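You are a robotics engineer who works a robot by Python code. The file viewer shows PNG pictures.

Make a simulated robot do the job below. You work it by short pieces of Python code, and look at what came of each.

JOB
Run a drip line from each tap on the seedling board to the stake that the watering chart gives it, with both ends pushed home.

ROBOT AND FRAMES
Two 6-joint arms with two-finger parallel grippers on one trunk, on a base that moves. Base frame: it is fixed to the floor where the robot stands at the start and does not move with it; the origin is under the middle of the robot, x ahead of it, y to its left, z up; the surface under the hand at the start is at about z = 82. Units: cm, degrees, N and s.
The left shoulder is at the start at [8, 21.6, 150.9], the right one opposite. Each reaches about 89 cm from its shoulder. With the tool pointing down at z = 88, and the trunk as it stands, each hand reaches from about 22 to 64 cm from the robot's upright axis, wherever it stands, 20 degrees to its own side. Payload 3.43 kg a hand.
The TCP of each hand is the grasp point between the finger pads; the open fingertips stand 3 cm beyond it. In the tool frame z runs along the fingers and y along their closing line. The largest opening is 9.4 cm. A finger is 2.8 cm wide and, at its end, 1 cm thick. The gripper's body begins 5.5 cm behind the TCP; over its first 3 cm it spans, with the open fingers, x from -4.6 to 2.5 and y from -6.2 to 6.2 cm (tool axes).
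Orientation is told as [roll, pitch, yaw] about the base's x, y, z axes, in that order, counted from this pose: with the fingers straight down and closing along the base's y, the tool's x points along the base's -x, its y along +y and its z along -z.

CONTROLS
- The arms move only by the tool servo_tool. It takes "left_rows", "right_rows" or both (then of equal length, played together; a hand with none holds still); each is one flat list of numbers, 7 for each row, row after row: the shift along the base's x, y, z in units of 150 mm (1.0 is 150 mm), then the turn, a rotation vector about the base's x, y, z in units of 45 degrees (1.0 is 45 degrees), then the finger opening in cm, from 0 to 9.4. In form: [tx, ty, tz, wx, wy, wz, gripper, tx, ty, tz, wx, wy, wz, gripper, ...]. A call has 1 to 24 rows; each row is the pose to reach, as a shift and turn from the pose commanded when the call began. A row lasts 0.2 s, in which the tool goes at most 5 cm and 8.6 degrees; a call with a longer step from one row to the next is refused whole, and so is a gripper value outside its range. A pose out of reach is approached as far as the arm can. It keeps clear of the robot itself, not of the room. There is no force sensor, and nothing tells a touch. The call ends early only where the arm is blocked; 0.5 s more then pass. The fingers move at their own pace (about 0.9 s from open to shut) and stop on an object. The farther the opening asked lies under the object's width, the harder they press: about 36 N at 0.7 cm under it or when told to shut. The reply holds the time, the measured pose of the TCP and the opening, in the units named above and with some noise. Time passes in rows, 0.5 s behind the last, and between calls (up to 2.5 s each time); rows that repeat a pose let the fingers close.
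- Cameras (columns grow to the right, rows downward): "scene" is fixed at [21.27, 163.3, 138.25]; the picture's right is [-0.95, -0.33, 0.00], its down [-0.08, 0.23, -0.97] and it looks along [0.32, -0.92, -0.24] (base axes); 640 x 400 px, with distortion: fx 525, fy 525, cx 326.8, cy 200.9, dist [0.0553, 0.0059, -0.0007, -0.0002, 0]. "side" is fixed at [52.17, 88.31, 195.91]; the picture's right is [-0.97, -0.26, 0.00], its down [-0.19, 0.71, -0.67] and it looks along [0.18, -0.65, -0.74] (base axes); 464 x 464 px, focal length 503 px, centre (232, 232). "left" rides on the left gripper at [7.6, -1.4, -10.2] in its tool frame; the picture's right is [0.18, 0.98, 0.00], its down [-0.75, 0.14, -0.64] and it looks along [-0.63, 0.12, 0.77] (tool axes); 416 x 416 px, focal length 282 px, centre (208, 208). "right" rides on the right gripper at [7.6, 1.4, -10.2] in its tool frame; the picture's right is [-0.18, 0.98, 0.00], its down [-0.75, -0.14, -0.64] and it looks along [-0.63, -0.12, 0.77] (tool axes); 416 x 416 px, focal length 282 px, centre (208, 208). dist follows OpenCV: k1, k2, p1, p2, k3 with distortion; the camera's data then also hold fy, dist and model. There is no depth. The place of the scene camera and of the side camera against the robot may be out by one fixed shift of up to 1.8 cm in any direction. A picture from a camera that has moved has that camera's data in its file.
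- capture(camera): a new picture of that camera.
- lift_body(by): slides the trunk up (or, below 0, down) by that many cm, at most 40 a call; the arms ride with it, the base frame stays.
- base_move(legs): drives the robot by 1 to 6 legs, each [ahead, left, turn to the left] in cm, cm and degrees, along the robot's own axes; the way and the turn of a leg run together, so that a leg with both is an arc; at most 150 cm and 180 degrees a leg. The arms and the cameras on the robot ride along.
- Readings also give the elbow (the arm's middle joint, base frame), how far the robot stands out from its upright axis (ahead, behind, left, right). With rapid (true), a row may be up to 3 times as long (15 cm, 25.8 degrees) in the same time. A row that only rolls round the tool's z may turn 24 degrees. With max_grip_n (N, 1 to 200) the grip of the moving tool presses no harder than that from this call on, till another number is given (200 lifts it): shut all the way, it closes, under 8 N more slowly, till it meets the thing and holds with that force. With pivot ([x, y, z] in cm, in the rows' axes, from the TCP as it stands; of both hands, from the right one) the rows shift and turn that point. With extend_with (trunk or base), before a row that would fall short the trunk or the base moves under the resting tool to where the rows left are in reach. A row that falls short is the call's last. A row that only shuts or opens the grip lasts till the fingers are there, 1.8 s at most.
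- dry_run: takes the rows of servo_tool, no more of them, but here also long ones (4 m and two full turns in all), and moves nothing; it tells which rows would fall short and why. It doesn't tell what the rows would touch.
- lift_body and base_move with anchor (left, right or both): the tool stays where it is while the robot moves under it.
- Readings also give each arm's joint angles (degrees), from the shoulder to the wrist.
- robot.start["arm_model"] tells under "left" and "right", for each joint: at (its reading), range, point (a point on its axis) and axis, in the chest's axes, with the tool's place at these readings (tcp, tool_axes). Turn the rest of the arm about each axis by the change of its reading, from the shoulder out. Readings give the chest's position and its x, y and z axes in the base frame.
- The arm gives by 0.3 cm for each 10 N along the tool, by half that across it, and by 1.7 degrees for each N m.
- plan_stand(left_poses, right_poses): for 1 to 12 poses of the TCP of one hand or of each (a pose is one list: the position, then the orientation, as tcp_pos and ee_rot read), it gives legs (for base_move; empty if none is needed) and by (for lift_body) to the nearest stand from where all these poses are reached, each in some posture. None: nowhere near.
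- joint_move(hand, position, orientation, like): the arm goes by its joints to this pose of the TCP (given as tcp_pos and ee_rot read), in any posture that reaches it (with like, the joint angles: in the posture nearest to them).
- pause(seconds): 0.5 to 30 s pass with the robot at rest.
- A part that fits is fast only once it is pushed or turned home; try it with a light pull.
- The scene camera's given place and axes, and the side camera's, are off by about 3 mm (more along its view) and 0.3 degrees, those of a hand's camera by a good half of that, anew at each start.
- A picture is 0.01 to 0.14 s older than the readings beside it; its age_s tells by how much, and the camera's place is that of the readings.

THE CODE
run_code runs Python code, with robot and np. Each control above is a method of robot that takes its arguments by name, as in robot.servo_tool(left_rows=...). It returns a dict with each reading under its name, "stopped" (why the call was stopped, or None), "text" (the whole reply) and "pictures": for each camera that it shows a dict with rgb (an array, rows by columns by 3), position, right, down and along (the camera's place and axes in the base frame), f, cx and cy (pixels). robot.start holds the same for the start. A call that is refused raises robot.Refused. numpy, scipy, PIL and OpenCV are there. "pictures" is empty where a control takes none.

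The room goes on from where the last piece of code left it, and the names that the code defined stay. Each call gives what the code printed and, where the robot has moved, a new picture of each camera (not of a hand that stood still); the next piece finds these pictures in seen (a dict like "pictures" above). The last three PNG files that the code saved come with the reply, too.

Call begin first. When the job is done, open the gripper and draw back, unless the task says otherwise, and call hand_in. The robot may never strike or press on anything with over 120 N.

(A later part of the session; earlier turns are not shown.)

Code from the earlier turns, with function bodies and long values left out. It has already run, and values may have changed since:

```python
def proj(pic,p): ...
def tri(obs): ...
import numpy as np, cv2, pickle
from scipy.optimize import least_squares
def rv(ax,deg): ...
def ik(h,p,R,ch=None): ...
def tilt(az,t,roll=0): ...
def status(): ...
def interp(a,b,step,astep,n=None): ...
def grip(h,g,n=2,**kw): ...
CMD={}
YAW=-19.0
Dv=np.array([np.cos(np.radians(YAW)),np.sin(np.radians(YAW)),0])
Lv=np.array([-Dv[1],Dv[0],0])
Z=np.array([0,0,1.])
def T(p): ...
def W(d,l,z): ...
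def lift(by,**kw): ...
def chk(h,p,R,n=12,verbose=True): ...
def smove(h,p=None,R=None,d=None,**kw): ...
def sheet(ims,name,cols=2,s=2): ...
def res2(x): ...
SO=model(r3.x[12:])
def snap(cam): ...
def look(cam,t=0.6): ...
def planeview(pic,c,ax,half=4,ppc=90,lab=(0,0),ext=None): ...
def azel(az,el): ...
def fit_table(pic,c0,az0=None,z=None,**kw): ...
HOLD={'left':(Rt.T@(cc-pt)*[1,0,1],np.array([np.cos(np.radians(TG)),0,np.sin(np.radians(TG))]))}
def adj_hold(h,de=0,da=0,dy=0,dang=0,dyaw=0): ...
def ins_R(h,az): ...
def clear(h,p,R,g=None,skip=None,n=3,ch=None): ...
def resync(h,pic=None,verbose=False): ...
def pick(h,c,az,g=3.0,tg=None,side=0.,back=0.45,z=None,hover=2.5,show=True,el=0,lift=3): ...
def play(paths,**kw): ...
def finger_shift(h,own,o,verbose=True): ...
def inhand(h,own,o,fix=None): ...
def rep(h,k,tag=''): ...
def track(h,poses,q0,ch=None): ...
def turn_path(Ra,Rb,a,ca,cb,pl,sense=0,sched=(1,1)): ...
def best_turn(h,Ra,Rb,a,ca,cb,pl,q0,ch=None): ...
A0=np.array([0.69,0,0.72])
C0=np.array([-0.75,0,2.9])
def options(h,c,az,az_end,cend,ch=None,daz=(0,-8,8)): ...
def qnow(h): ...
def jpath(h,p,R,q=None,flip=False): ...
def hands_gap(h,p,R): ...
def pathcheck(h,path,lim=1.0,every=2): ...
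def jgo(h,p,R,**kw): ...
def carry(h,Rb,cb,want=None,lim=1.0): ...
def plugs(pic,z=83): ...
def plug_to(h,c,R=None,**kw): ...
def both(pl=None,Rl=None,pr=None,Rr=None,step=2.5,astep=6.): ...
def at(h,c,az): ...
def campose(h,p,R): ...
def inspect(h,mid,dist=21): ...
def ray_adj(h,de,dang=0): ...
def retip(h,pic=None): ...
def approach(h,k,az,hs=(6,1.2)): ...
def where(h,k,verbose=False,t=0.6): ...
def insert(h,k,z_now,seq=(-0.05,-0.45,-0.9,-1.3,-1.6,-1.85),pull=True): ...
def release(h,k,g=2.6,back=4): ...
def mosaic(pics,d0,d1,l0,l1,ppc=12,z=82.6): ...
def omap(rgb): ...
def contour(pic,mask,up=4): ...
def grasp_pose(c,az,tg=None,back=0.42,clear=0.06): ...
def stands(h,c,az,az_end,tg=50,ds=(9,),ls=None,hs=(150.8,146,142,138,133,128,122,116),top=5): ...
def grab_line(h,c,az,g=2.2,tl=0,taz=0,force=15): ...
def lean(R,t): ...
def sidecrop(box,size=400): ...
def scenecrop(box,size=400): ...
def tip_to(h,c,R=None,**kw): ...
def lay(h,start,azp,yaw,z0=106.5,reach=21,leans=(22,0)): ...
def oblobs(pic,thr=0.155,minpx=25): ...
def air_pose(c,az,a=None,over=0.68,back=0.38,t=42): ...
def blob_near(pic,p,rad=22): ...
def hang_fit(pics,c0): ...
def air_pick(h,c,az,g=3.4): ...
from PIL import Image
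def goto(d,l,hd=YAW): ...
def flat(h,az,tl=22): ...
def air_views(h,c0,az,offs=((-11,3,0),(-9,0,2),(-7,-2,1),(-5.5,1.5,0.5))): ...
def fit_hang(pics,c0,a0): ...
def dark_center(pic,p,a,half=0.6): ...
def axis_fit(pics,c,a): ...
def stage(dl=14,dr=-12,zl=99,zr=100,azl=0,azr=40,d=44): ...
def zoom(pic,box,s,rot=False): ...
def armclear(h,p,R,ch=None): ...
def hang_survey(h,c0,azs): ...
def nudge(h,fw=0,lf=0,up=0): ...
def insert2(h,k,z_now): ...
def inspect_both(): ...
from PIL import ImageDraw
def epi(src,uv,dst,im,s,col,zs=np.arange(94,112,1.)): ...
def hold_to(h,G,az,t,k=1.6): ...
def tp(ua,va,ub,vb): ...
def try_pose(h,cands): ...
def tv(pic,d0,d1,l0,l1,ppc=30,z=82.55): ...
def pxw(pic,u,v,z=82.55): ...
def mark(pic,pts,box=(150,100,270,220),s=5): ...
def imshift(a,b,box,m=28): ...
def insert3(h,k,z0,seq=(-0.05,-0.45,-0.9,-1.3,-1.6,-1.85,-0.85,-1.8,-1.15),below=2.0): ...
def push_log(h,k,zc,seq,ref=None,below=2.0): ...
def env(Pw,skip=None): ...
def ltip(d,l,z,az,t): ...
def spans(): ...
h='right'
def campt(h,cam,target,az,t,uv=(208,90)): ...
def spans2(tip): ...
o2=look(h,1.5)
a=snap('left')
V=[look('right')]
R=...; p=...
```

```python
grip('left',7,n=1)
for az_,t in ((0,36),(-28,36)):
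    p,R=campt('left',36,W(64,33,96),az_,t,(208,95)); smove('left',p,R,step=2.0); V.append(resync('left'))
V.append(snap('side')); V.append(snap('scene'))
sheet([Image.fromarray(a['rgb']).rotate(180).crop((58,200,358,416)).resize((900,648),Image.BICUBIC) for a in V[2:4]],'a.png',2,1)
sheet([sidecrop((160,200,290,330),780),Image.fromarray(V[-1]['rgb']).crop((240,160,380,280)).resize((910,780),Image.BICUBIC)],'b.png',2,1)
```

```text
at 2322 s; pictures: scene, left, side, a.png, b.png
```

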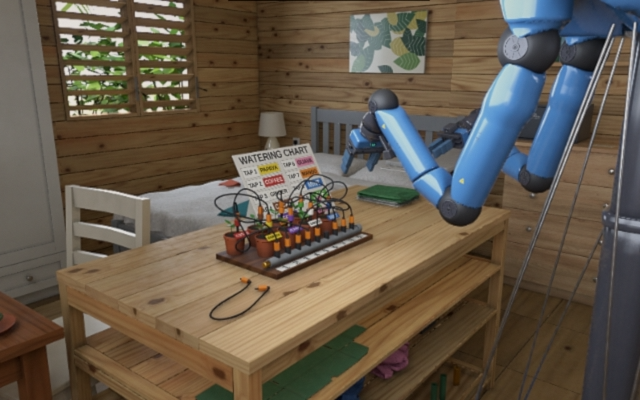

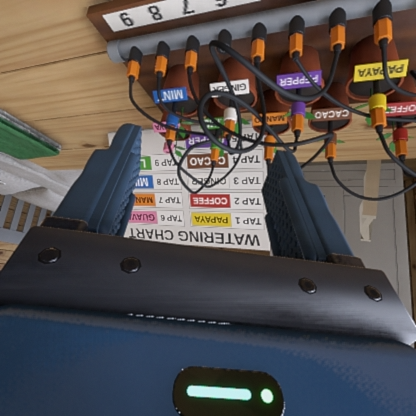

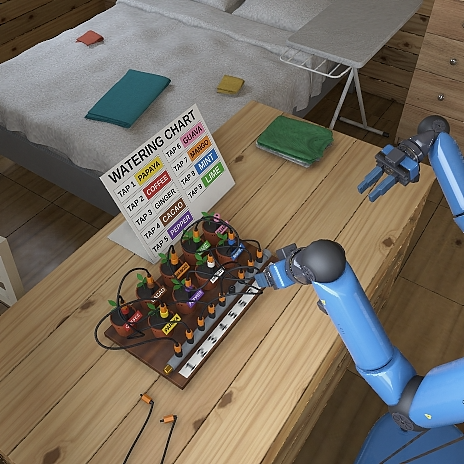

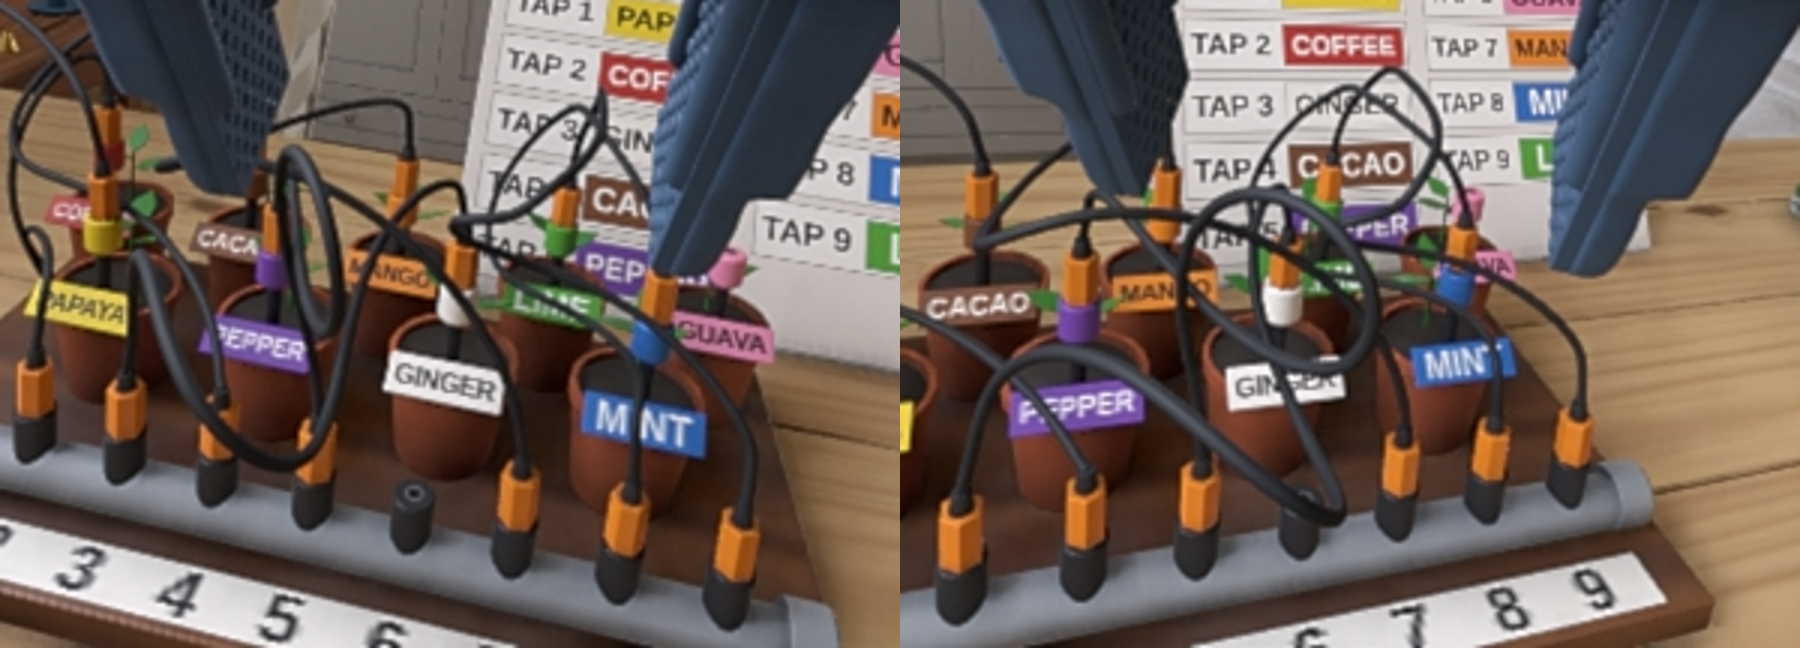

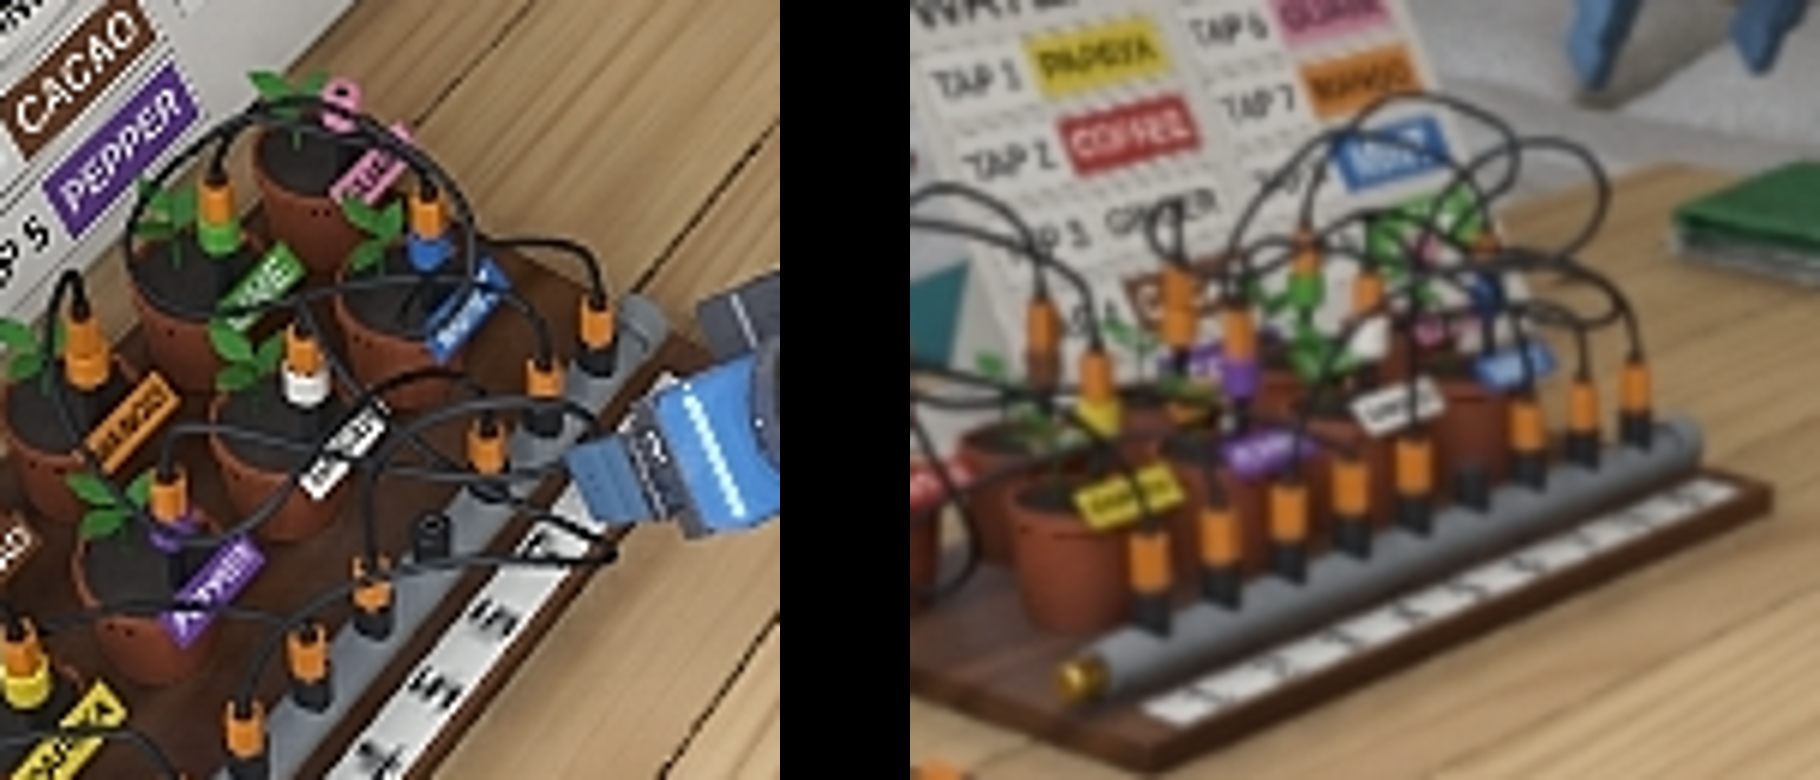

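```python
from scipy.interpolate import CubicSpline
def uA(pts,x0=0): return np.array([(415.5-(58+(x-x0)/3),415.5-(200+y/3)) for x,y in pts])
def uS(pts): return np.array([(160+x/6-0.5,200+y/6-0.5) for x,y in pts])
LN={3:('ginger',uA([(125,372),(135,300),(135,255),(165,350),(210,430),(280,463),(325,430),(350,330),(390,230),(440,185),(462,200),(460,235)]),
 uA([(960,495),(985,400),(1030,358),(1090,355),(1170,410),(1260,485),(1325,517),(1338,490),(1295,390),(1265,290),(1252,210),(1270,185),(1288,215),(1288,245)],900),
 uS([(243,700),(270,630),(340,590),(440,560),(550,555),(612,552),(560,520),(480,485),(400,440),(340,380),(305,315),(303,335)])),
5:('pepper',uA([(315,410),(312,350),(290,260),(280,190),(290,150),(320,200),(337,290),(325,335),(300,290),(280,200),(272,165),(270,200)]),
 uA([(1200,455),(1185,340),(1185,260),(1215,210),(1280,195),(1345,240),(1375,310),(1340,362),(1270,350),(1190,300),(1130,230),(1100,195),(1085,220),(1082,250)],900),
 uS([(372,560),(370,480),(410,425),(490,400),(570,410),(600,440),(560,475),(460,475),(350,455),(250,430),(185,430),(170,475)])),
7:('mango',uA([(520,465),(505,390),(450,300),(380,230),(310,180),(240,160),(160,165),(270,130),(370,103),(405,110),(408,155)]),
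 uA([(1402,425),(1390,350),(1330,270),(1230,225),(1130,212),(1030,230),(985,245),(1010,195),(1070,145),(1130,120),(1165,165)],900),
 uS([(488,425),(470,385),(420,375),(360,410),(290,490),(230,540),(170,540),(100,480),(55,400),(50,320),(70,272),(83,310)])),
9:('lime',uA([(738,505),(750,440),(720,370),(650,310),(560,270),(480,240),(458,222),(520,205),(580,165),(600,100),(580,150),(568,185)]),
 uA([(1578,400),(1580,350),(1540,295),(1460,255),(1370,245),(1330,235),(1390,220),(1435,170),(1425,100),(1390,68),(1350,105),(1332,160)],900),
 uS([(597,300),(590,260),(540,240),(490,245),(470,280),(470,230),(440,180),(380,130),(300,110),(240,125),(215,175)]))}
def dens(P,n=300):
    s=np.r_[0,np.cumsum(np.linalg.norm(np.diff(P,axis=0),axis=1))]; return CubicSpline(s/s[-1],P)(np.linspace(0,1,n))
def projN(pic,P): 
    d=P-pic['position']; z=d@pic['along']; return np.c_[pic['cx']+pic['f']*(d@pic['right'])/z,pic['cy']+pic['f']*(d@pic['down'])/z]
from scipy.spatial import cKDTree
CUR={}
for k,(st,*us) in LN.items():
    pics=[V[2],V[3],V[4]]; D=[dens(u) for u in us]; n=13
    P0=np.array([tri([(p,*d[int(t*299)]) for p,d in zip(pics,D)])[0] for t in np.linspace(0,1,n)])
    a0=SO[k]+Z*2.8; a1=SO[st]+Z*2.8; trs=[cKDTree(d) for d in D]
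    def res(x):
        P=np.r_[[a0],x.reshape(-1,3),[a1]]; C=CubicSpline(np.linspace(0,1,n),P)(np.linspace(0,1,60)); r=[]
        for p,tr,u in zip(pics,trs,us):
            q=projN(p,C); r+=[tr.query(q)[0]*0.5,cKDTree(projN(p,CubicSpline(np.linspace(0,1,n),P)(np.linspace(0,1,300)))).query(u)[0]]
        sg=np.linalg.norm(np.diff(P,axis=0),axis=1); r+=[(sg-sg.mean())*3,np.diff(P,2,axis=0).ravel()*1.0]
        return np.concatenate(r)
    r=least_squares(res,P0[1:-1].ravel(),loss='soft_l1',max_nfev=60); P=np.r_[[a0],r.x.reshape(-1,3),[a1]]; CUR[k]=dens(P,120)
    print(k,round(r.cost,1),'len',round(np.linalg.norm(np.diff(CUR[k],axis=0),axis=1).sum(),1)); print(np.array([T(p) for p in P]).round(1).tolist())
def drawcur(pic,s=3,box=None,rot=True):
    im=Image.fromarray(pic['rgb']).resize((pic['rgb'].shape[1]*s,pic['rgb'].shape[0]*s),Image.BICUBIC); dr=ImageDraw.Draw(im)
    for (k,C),col in zip(CUR.items(),[(255,0,0),(0,255,0),(0,255,255),(255,255,0),(255,0,255),(255,128,0)]): dr.line([tuple((np.array(proj(pic,c))+0.5)*s) for c in C],fill=col,width=1)
    if box: im=im.crop([b*s for b in box])
    return im.rotate(180) if rot else im
sheet([drawcur(V[0],3,(60,0,360,220)),drawcur(V[1],3,(60,0,360,220))],'a.png',2,1)
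```

```text
3 142.5 len 44.3
[[65.0, 47.1, 91.0], [64.8, 46.6, 94.8], [62.3, 45.5, 98.2], [59.7, 44.0, 100.7], [56.6, 42.2, 101.6], [54.4, 39.9, 100.6], [54.3, 37.6, 98.4], [57.0, 36.1, 97.4], [60.8, 36.5, 97.6], [64.4, 36.6, 98.4], [68.2, 36.5, 98.4], [71.1, 35.3, 99.6], [71.8, 33.3, 97.3]]
5 151.6 len 48.8
[[65.0, 38.1, 91.0], [65.4, 39.1, 94.8], [64.1, 39.7, 98.7], [62.1, 40.0, 102.6], [59.2, 39.2, 105.5], [55.2, 37.6, 106.7], [55.2, 36.5, 103.1], [58.4, 36.7, 100.0], [62.0, 37.3, 98.3], [65.2, 38.1, 97.2], [67.0, 40.6, 98.8], [69.9, 42.1, 100.3], [71.9, 42.8, 97.3]]
7 118.5 len 45.8
[[64.9, 29.1, 91.0], [64.9, 30.1, 92.8], [64.1, 31.4, 96.2], [63.5, 33.8, 99.3], [63.3, 36.7, 101.6], [64.2, 40.1, 102.5], [64.5, 44.0, 102.3], [66.6, 46.6, 100.4], [71.4, 46.9, 98.4], [75.3, 45.9, 98.3], [78.2, 43.7, 98.9], [80.0, 40.5, 99.7], [80.3, 38.0, 97.3]]
9 146.0 len 43.5
[[64.9, 20.2, 91.0], [65.6, 20.5, 93.2], [67.3, 21.6, 95.0], [69.6, 24.3, 96.0], [68.3, 27.1, 97.6], [66.4, 29.9, 99.1], [64.9, 33.2, 101.0], [65.1, 30.2, 102.7], [68.4, 28.6, 103.7], [72.4, 28.1, 104.7], [75.8, 28.5, 102.8], [78.7, 28.3, 100.4], [80.2, 28.6, 97.3]]
at 2322 s; pictures: a.png
```

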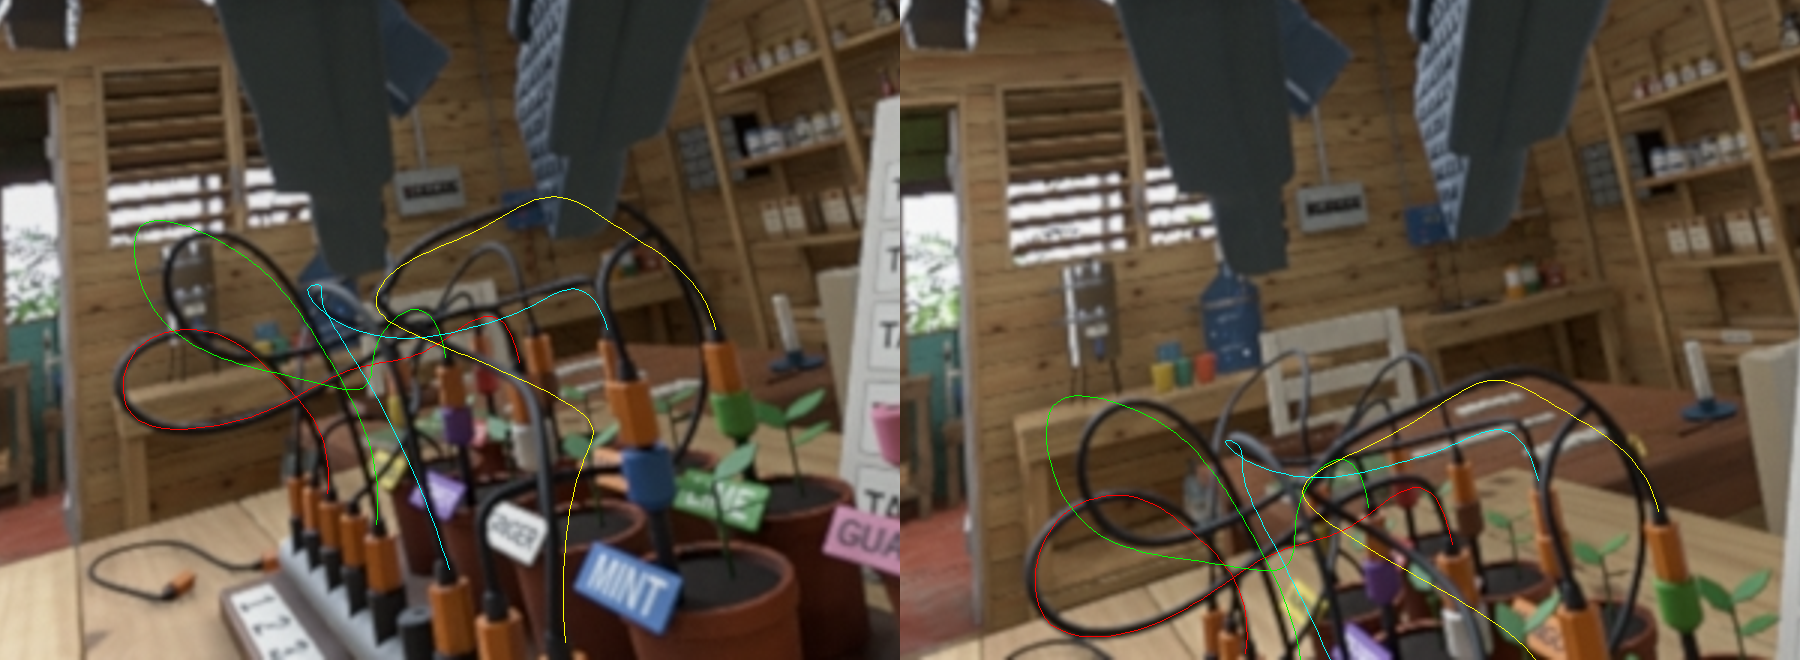

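```python
lift(8); resync('left'); resync('right')
smove('right',W(44,12,122),tilt(YAW+15,42,0),step=3); smove('left',W(44,52,122),tilt(YAW+10,42,0),step=3)
goto(-5,70); status()
print(chk('right',W(46,66,108),tilt(YAW+20,25,0)))
```

```text
base [18.03, 68.17, -19.1] [-5.15 70.33  0.  ]
left [ 72.4   74.63 121.98] [  0.2 -42.   -8.9] gap 6.97 q [  -1.5    2.8    0.   139.    -8.1 -100.4    7.2] err [ 0.05 -0.1   0.03] 0.09
right [ 59.55  36.6  121.99] [  0.1 -41.9  -3.9] gap 2.67 q [  -2.4    3.5    0.   138.3    8.6 -100.5   -8. ] err [ 0.12 -0.05 -0.08] 0.05
chest [17.95, 68.52, 150.48] base [18.02, 68.12, -19.1] t 2333.7
(np.float64(10.7), np.float64(3.4), array([-21.57,   6.99,   0.  , 110.92,  -0.68, -92.93,   1.44]))
at 2334 s; pictures: scene, right, left, side
```

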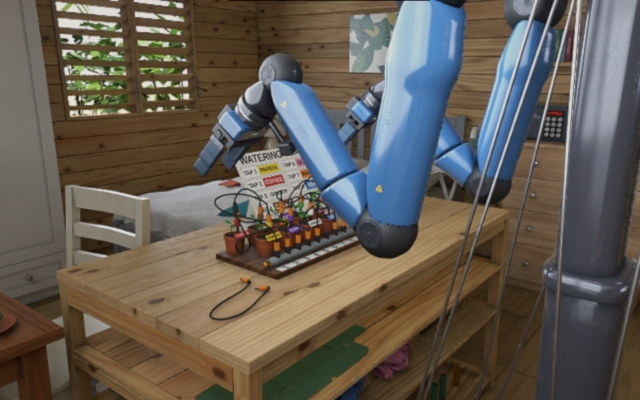

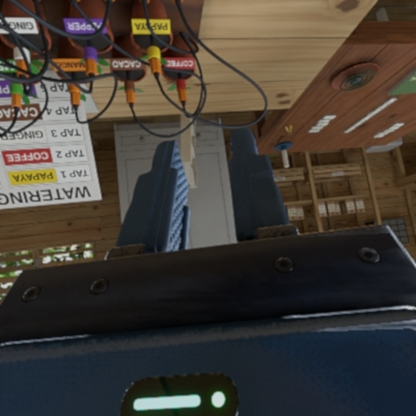

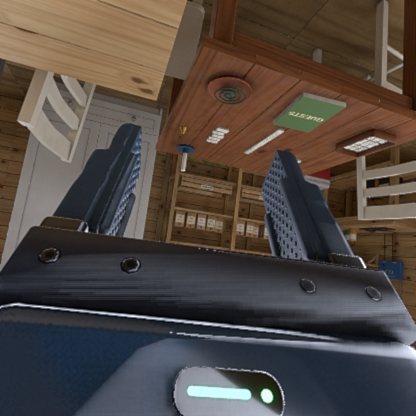

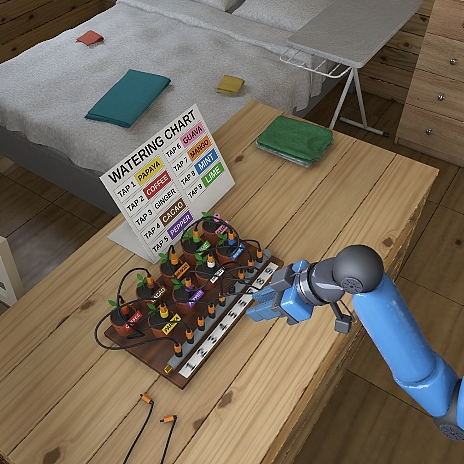

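```python
h='right'
smove('left',W(46,100,124),tilt(YAW+15,42,0),step=3)
smove(h,W(44,64,116),tilt(YAW+18,35,0),step=3)
p,R=campt(h,30,W(62.5,69,83),18,20,(208,85)); print(T(p),chk(h,p,R),clear(h,p,R))
smove(h,p,R,step=2.5); pic=resync(h); print(plugs(pic))
sheet([Image.fromarray(pic['rgb']).rotate(180)],'a.png',1,2)
```

```text
[ 55.83  66.92 100.24] (np.float64(20.1), np.float64(6.6), array([-18.45,  22.08,   0.  ,  76.63,  -0.15, -78.7 ,   0.51])) [(12.4, 'finger', 1), (13.0, 'finger', 'pipe'), (13.6, 'finger', 'board')]
[([58.5, 69.4, 83.0], 509), ([60.7, 53.9, 83.0], 280), ([65.8, 68.5, 83.0], 281), ([72.0, 47.7, 83.0], 562), ([75.1, 53.2, 83.0], 1136), ([72.9, 60.9, 83.0], 73), ([85.5, 103.8, 83.0], 2225), ([85.8, 57.9, 83.0], 202), ([90.7, 57.4, 83.0], 30), ([91.2, 54.6, 83.0], 44), ([94.9, 50.7, 83.0], 111), ([92.4, 100.0, 83.0], 56), ([95.6, 55.2, 83.0], 29), ([106.5, 35.9, 83.0], 763), ([106.8, 129.6, 83.0], 68)]
at 2339 s; pictures: scene, right, left, side, a.png
```

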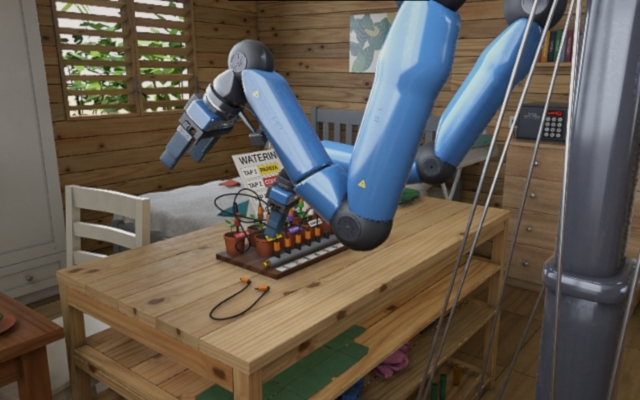

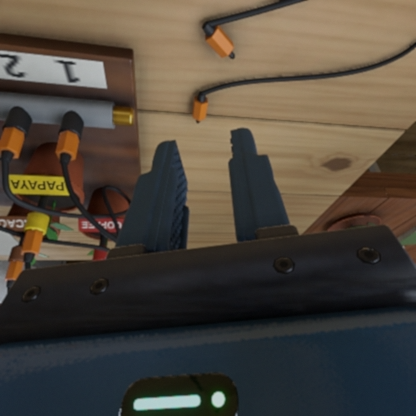

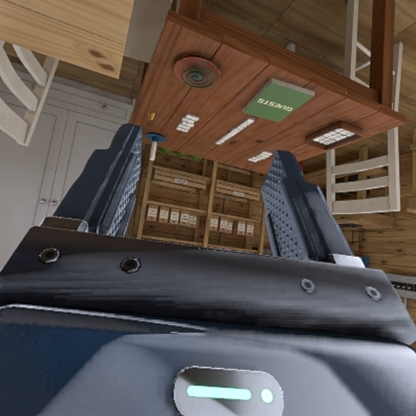

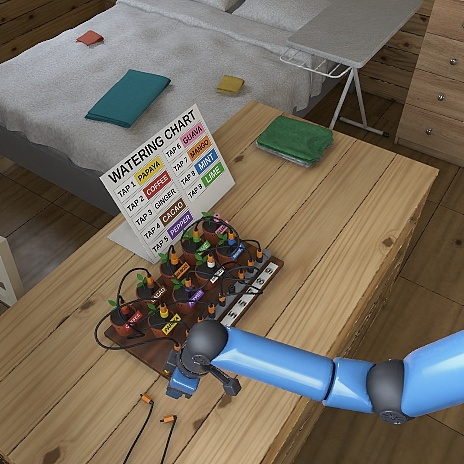

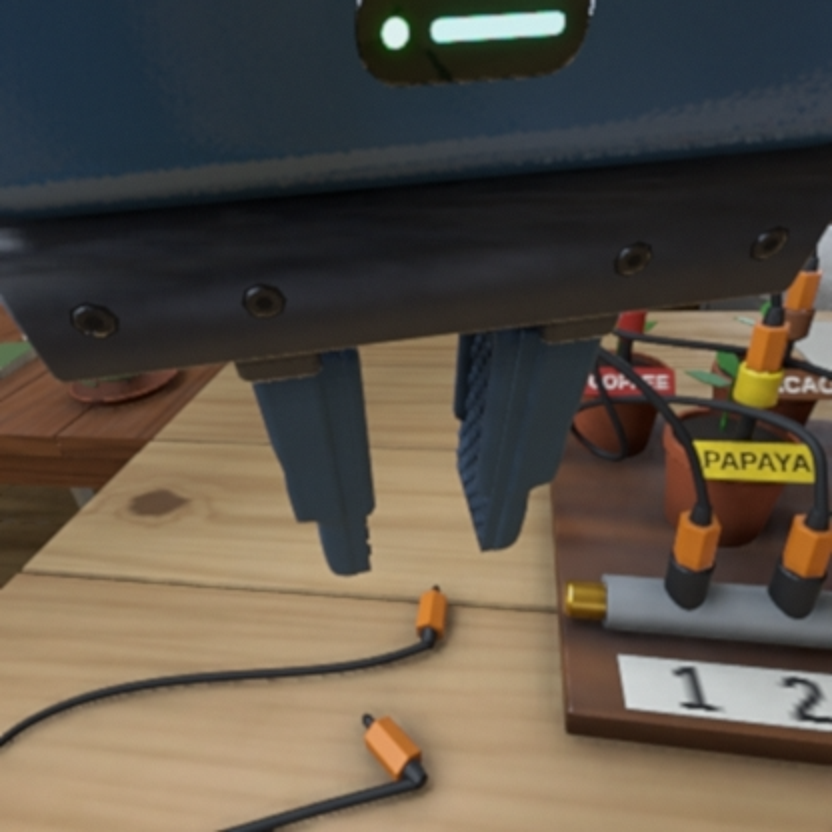

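```python
cA,azA,ro,_=fit_table(pic,W(58.5,69.4,83),YAW+48); cB,azB,ro2,_=fit_table(pic,W(65.8,68.5,83),YAW+8)
print(T(cA),azA-YAW,ro,T(cB),azB-YAW,ro2)
print(stands(h,cA,azA,35,ds=(-2,3,7),ls=np.arange(45,80,5),top=8))
print(clear(h,*grasp_pose(cA,azA),g=3.0,ch=(W(7,68,138),rv(Z,YAW))))
for ch in [(W(7,68,138),rv(Z,YAW)),(W(3,65,138),rv(Z,YAW)),(W(0,60,135),rv(Z,YAW)),(W(0,70,135),rv(Z,YAW))]:
    print(T(ch[0])); options(h,cA,azA,35,W(52,72,98),ch,daz=(0,))
```

```text
[58.4  69.33 83.  ] 50.30986659934217 -0.1581627232217346 [65.47 68.5  83.  ] 1.7791558014190798 18.57462072688037
[(52, 3, 75, 146, [-4.0, 5.0, 0.0, 71.0, 49.0, -48.0, 108.0]), (51, 7, 75, 146, [-4.0, -2.0, 0.0, 78.0, 48.0, -48.0, 110.0]), (50, 7, 75, 150.8, [-4.0, 2.0, 0.0, 65.0, 56.0, -42.0, 99.0]), (48, -2, 75, 142, [-3.0, 11.0, 0.0, 70.0, 45.0, -52.0, 113.0]), (48, 7, 70, 150.8, [-13.0, 3.0, 0.0, 63.0, 54.0, -35.0, 106.0]), (46, 3, 75, 142, [-4.0, 2.0, 0.0, 81.0, 44.0, -53.0, 116.0]), (45, 7, 75, 142, [-4.0, -4.0, 0.0, 88.0, 43.0, -53.0, 117.0]), (44, -2, 75, 146, [-3.0, 14.0, 0.0, 59.0, 51.0, -46.0, 105.0])]
[(2.7, 'finger', 'board'), (3.1, 'body', 'table'), (3.2, 'body', 'board')]
[  7.  68. 138.]
right daz 0 [-16.  -3.   0.  94.  33. -52. 134.] m 38 25.3 [(-5.9, 164, (1, 2)), (-7.2, 164, (1, 1))]
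right daz 0 [ -16.   -3.    0.   94. -147.   52.  -46.] m 17 11.1 []
[  3.  65. 138.]
right daz 0 [-19.   5.   0.  86.  32. -49. 137.] m 35 23.5 [(-0.7, 164, (1, 2)), (-2.2, 164, (1, 1))]
right daz 0 [ -19.    5.    0.   86. -148.   49.  -43.] m 16 9.5 []
[  0.  60. 135.]
right daz 0 [-24.  12.   0.  82.  26. -50. 144.] m 28 17.7 [(2.0, 164, (1, 2)), (0.2, 164, (1, 1))]
right daz 0 [ -24.   12.    0.   82. -154.   50.  -36.] m 10 5.4 []
[ -0.  70. 135.]
right daz 0 [-11.   7.   0.  88.  35. -58. 131.] m 41 28.3 [(-4.4, 164, (1, 2)), (-6.5, 164, (1, 1))]
right daz 0 [ -11.    7.    0.   88. -145.   58.  -49.] m 19 14.3 []
at 2339 s; pictures: none, as the robot has not moved
```

```python
p,R=grasp_pose(cA,azA)
for bd,bl,hz in [(-4,70,138),(-4,70,142),(-4,65,138),(0,70,142),(0,70,146),(-4,75,140)]:
    ch=(W(bd,bl,hz),rv(Z,YAW)); q,m=[s for s in ik(h,p,R,ch) if s[0][5]<0][0]
    w,b,qs=track(h,interp((p,R),(p+Z*8,R),2,5),q,ch); out=[]
    for az_e,cend,t in [(35,W(54,72,97),43),(35,W(55,74,104),62),(50,W(55,74,97),43)]:
        r=best_turn(h,R,tilt(YAW+az_e,t,0),A0,p+Z*8+R@C0,cend,C0,qs[-1],ch); out.append([(x[0],x[1],x[2]) for x in r[:1]])
    print(bd,bl,hz,np.round(q),round(m),w,out,clear(h,p,R,3.0,ch=ch,n=2))
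```

```text
-4 70 138 [-10.  14.   0.  73.  39. -52. 125.] 47 37.1 [[(10.0, 164, (1, 2))], [(15.1, 169, (1, 2))], [(11.2, 179, (1, 2))]] [(2.7, 'finger', 'board'), (3.1, 'body', 'table')]
-4 70 142 [-10.  16.   0.  63.  44. -46. 118.] 48 41.7 [[(16.7, 164, (1, 2))], [(21.3, 169, (1, 2))], [(17.9, 179, (1, 2))]] [(2.7, 'finger', 'board'), (3.1, 'body', 'table')]
-4 65 138 [-16.  16.   0.  70.  36. -48. 131.] 41 31.6 [[(13.5, 164, (1, 2))], [(17.4, 169, (1, 2))], [(15.1, 179, (1, 2))]] [(2.7, 'finger', 'board'), (3.1, 'body', 'table')]
0 70 142 [-11.   9.   0.  73.  42. -47. 121.] 51 39.4 [[(11.2, 164, (1, 2))], [(17.4, 169, (1, 2))], [(12.3, 179, (1, 2))]] [(2.7, 'finger', 'board'), (3.1, 'body', 'table')]
0 70 146 [-11.  11.   0.  62.  48. -41. 113.] 47 44.6 [[(18.1, 164, (1, 2))], [(23.9, 169, (1, 2))], [(19.2, 179, (1, 2))]] [(2.7, 'finger', 'board'), (3.1, 'body', 'table')]
-4 75 140 [ -3.  14.   0.  70.  44. -54. 116.] 55 44.9 [[(10.8, 164, (1, 2))], [(16.6, 169, (1, 2))], [(11.8, 179, (1, 2))]] [(2.7, 'finger', 'board'), (3.1, 'body', 'table')]
at 2339 s; pictures: none, as the robot has not moved
```

```python
smove(h,W(50,68,116),CMD[h][1],step=3); lift(-7); resync('left'); resync(h)
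p,R=grasp_pose(cA,azA); ph=W(51,66,102)
print([ (np.round(s[0]),round(s[1])) for s in ik(h,ph,R)])
jgo(h,W(50,66,108),R); resync(h); grip(h,3.4,n=1,max_grip_n=200)
smove(h,p+Z*7,R,step=2.5); pic=resync(h); status()
cA,azA,ro,_=fit_table(pic,cA,azA); print(T(cA),azA-YAW,ro)
sheet([pic,sidecrop((90,320,260,464),416)],'a.png',2,1.5)
```

```text
[(array([ -7.,   6.,   0., 103.,  33., -72., 137.]), 35), (array([  -7.,    6.,    0.,  103., -147.,   72.,  -43.]), 17)]
right path: clear (20.2, 'finger', 1) hands 19.1 tip z min 104.4
left [ 76.07  79.58 117.09] [  0.1 -42.   -4. ] gap 6.97 q [   7.7    9.     0.   136.3   -5.1 -103.4    4.2] err [ 0.06  0.12 -0.08] 0.04
right [76.21 45.48 92.58] [  -0.2   50.3 -148.7] gap 3.34 q [ -8.3  15.5   0.   73.9  39.2 -54.6 124.9] err [ 0.14 -0.02  0.07] 0.07
chest [17.92, 68.61, 143.7] base [18.02, 68.13, -19.0] t 2352.8
[58.52 69.34 83.  ] 50.012283771791346 5.964201140199636
at 2353 s; pictures: scene, right, left, side, a.png
```

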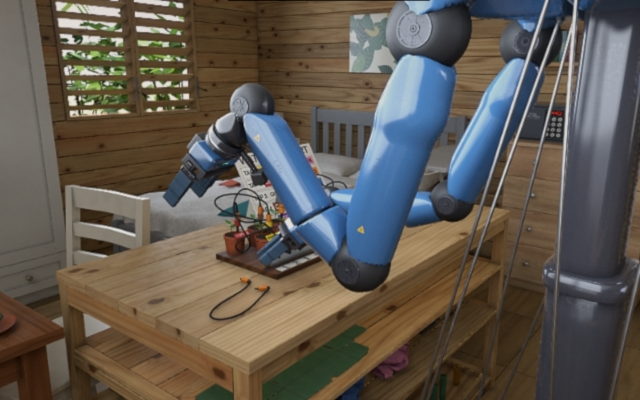

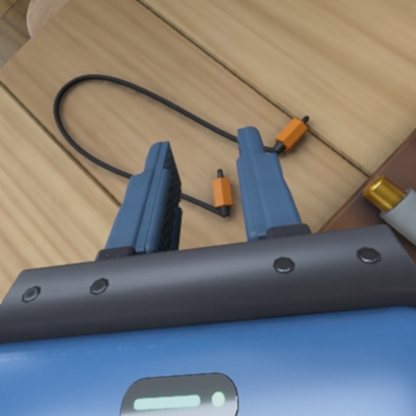

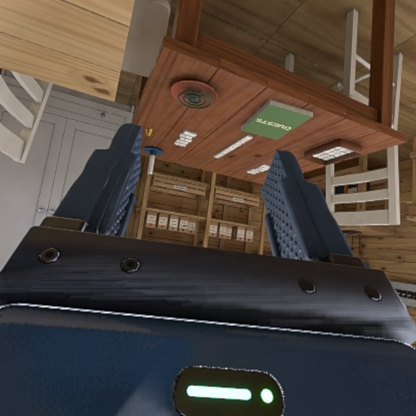

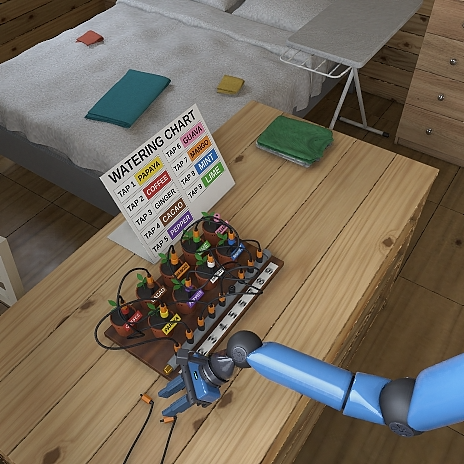

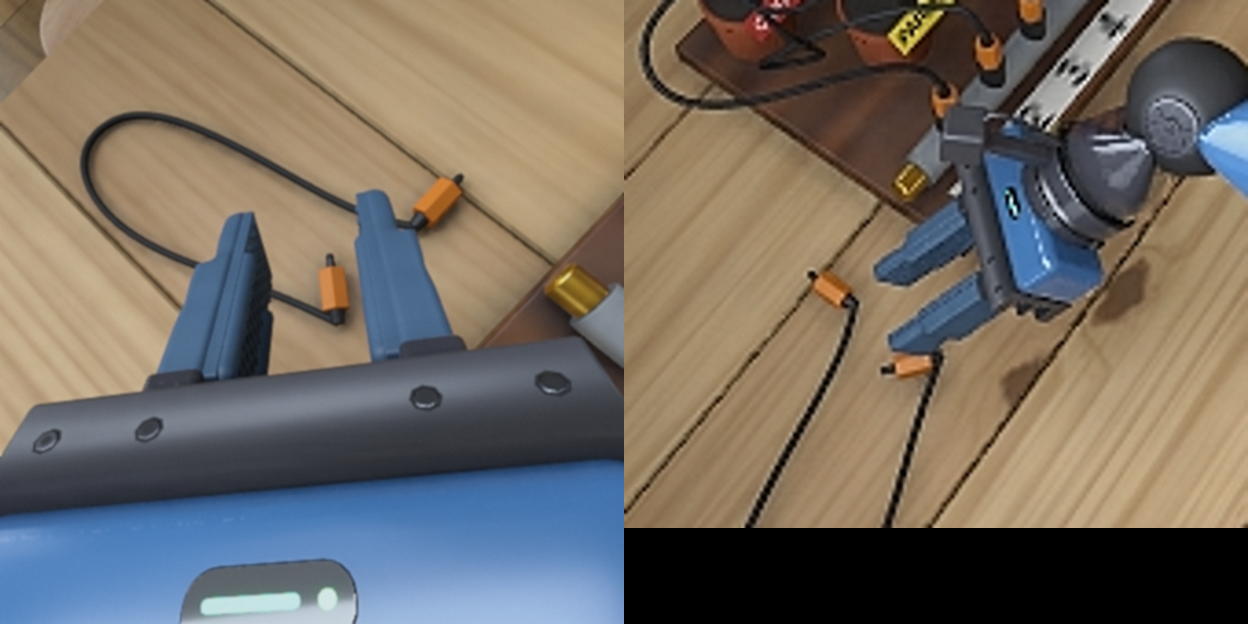

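```python
a_=azel(azA,0); e_=azel(azA-90,0)
im=planeview(pic,np.r_[cA[:2],82.65],(e_,-a_),4,80); sheet([im],'a.png',1,1)
```

```text
at 2353 s; pictures: a.png
```

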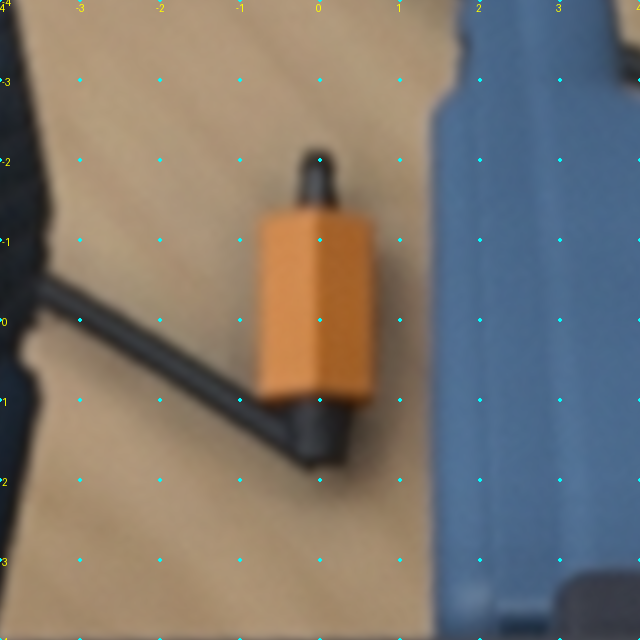

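```python
cB,azB,ro2,_=fit_table(pic,cB,YAW+5); print(T(cB),azB-YAW,ro2)
p,R=grasp_pose(cB,azB); print(clear(h,p,R,3.0),clear(h,p+Z*6,R,3.4),chk(h,p+Z*6,R),chk(h,p,R))
q,m=[s for s in ik(h,p,R) if s[0][5]<0][0]; w,b,qs=track(h,interp((p,R),(p+Z*6-Dv*6,R),2,5),q); print(np.round(q),m,w)
for az_e,cend,t in [(35,W(54,72,97),43),(35,W(55,74,104),62)]:
    r=best_turn(h,R,tilt(YAW+az_e,t,0),A0,p+Z*6-Dv*6+R@C0,cend,C0,qs[-1]); print([(x[0],x[1],x[2]) for x in r[:2]])
a_=azel(azB,0); e_=azel(azB-90,0)
im=planeview(pic,np.r_[cB[:2],82.65],(e_,-a_),4,80); sheet([im],'a.png',1,1)
```

```text
[65.64 68.49 83.  ] 0.43976940644759566 -4.040971405902047
[(3.1, 'body', 'table'), (3.3, 'body', 'board'), (3.4, 'finger', 'board')] [(4.4, 'finger', 'pipe'), (5.9, 'finger', 'board'), (8.0, 'finger', 1)] (np.float64(-4.3), np.float64(351.6), array([ -22.82,   24.49,    0.  ,   58.15,  -28.12,  -38.31, -142.39])) (np.float64(-3.5), np.float64(349.7), array([ -22.82,   30.68,    0.  ,   36.13,  -43.12,  -25.31, -124.89]))
[ -23.   31.    0.   36.  -43.  -25. -125.] 21.126899622417213 30.0
[(23.7, -145, (1, 2)), (20.0, -145, (1, 1))]
[(24.5, -155, (1, 2)), (23.7, -155, (2, 1))]
at 2353 s; pictures: a.png
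```

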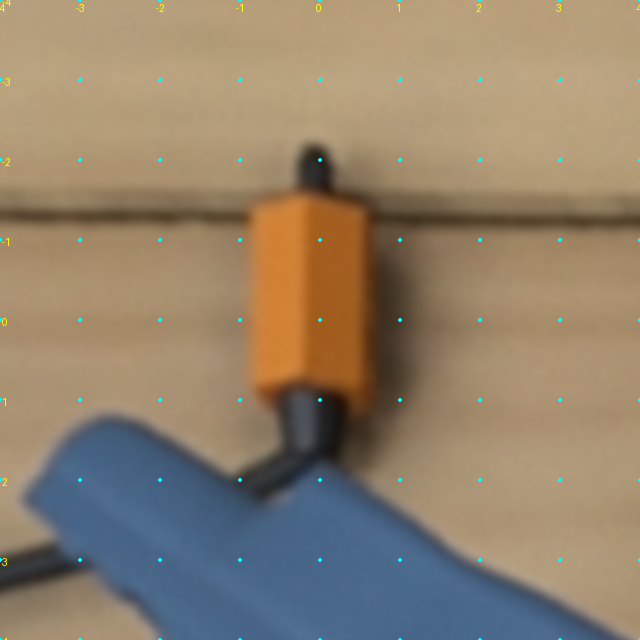

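```python
smove(h,W(52,67,104),CMD[h][1],step=2.5)
jgo(h,W(52,69,106),R); resync(h); print(qnow(h).round())
smove(h,p+Z*6-Dv*5,R,step=2.5); pic=resync(h)
smove(h,p+Z*4,R,step=1.5); pic=resync(h)
cB,azB,ro2,_=fit_table(pic,cB,azB); print(T(cB),azB-YAW,ro2)
sheet([pic,sidecrop((90,300,260,464),416)],'a.png',2,1.5)
```

```text
right path: clear (16.1, 'finger', 1) hands 18.3 tip z min 99.7
resync right [ 0.23  0.19 -0.22] 0.16
[ -30.    9.    0.  108.  -24.  -72. -152.]
[65.79 68.54 83.  ] 0.243971184423458 -59.58614156643967
at 2372 s; pictures: scene, right, side, a.png
```

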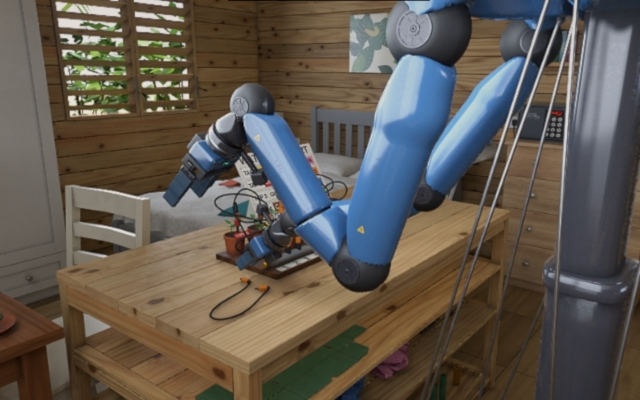

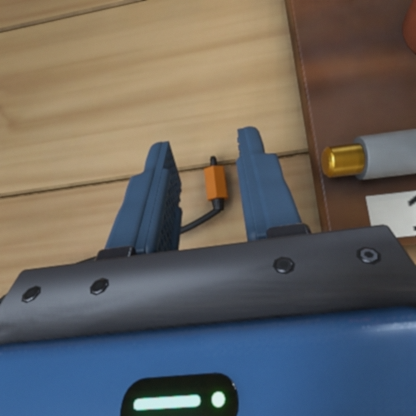

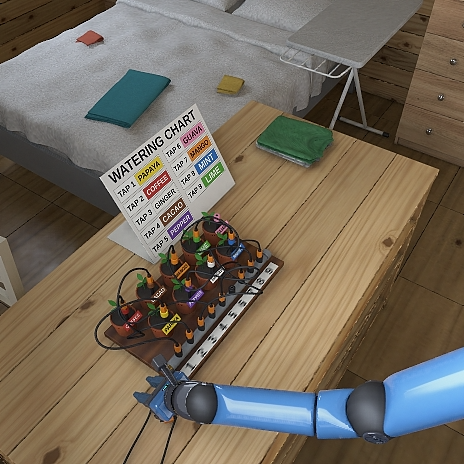

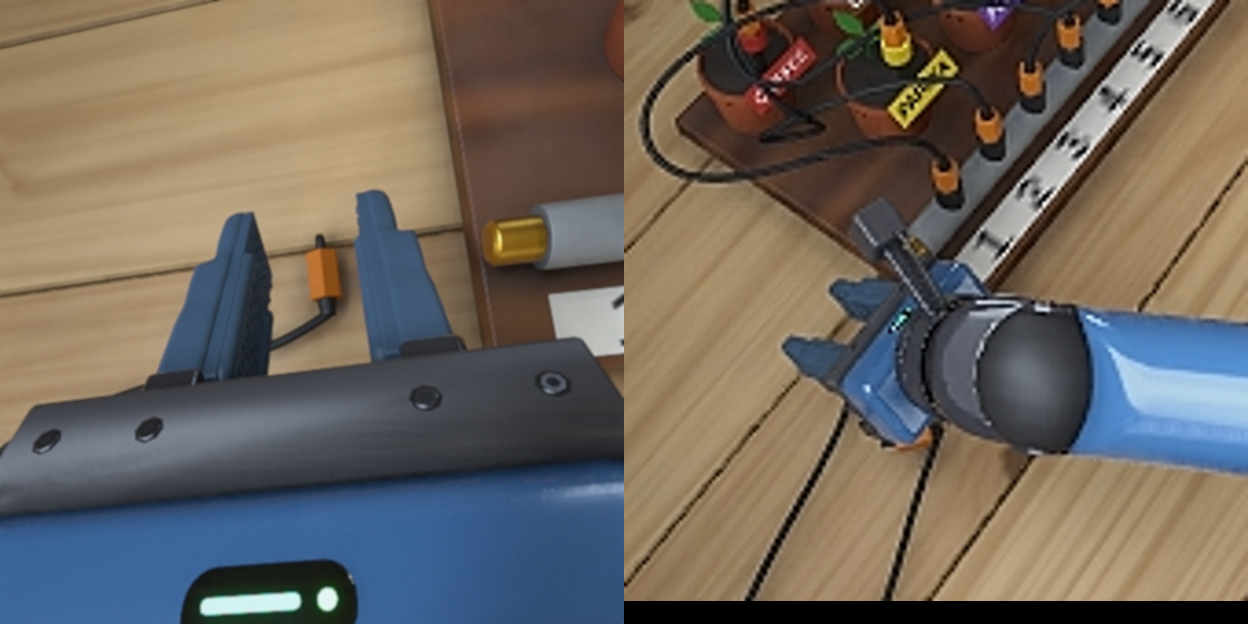

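```python
ims=pick(h,cB,azB,back=0.42); adj_hold(h,dang=-2); print(HOLD[h])
```

```text
hover fit [65.71 68.53 83.  ] 0.2
clear [(3.1, 'body', 'table'), (3.3, 'body', 'board'), (3.4, 'finger', 'board')]
down err [ 0.13  0.02 -0.05] -0.04 0.1
gap 1.42 1.42 tip found [-0.07 -0.07] 0.91
hold (array([-0.68,  0.07,  2.79]), array([0.65, 0.  , 0.76]))
(array([-0.74,  0.07,  2.84]), array([0.67, 0.  , 0.74]))
at 2381 s; pictures: scene, right, side, a.png
```

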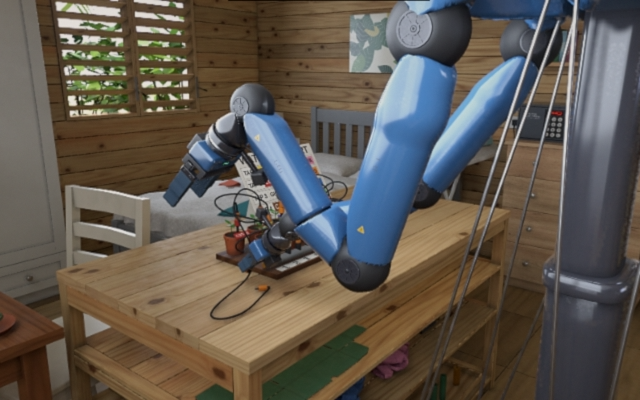

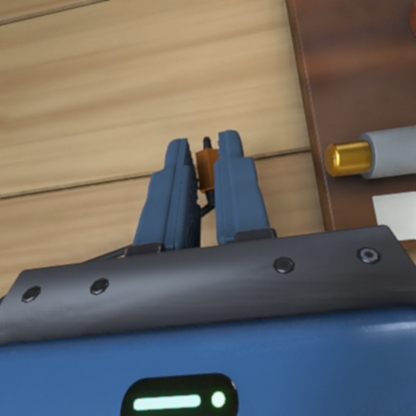

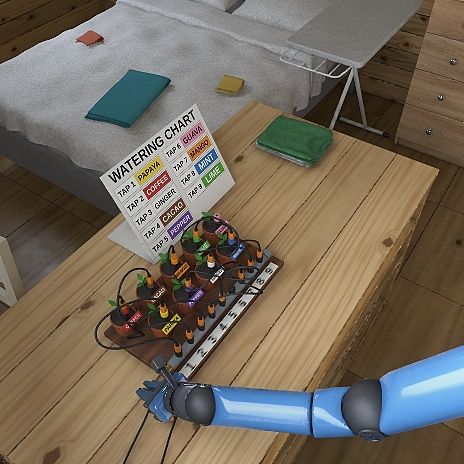

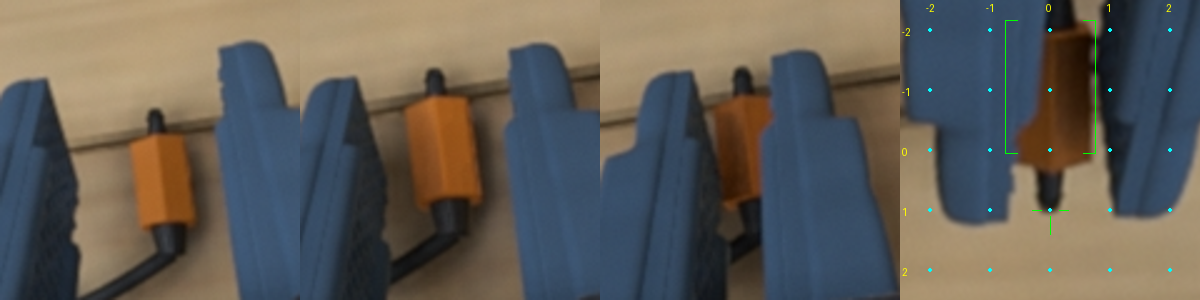

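```python
smove(h,d=-Dv*7+Lv*6+Z*4,step=2)
print(carry(h,ins_R(h,35),W(55,76,99))); pic=resync(h); retip(h,pic)
sheet([Image.fromarray(pic['rgb']).rotate(180),Image.fromarray(snap('scene')['rgb']).crop((170,170,330,330)).resize((416,416),Image.BICUBIC),sidecrop((80,300,244,464),416)],'a.png',3,1.3)
```

```text
[(21.3, -145, (1, 1)), (19.4, -145, (1, 2))]
right path: clear (10.8, 'body', 'table') hands 9.8 tip z min 89.6
-145
right own tip [0.   0.03] 0.78
at 2390 s; pictures: scene, right, side, a.png
```

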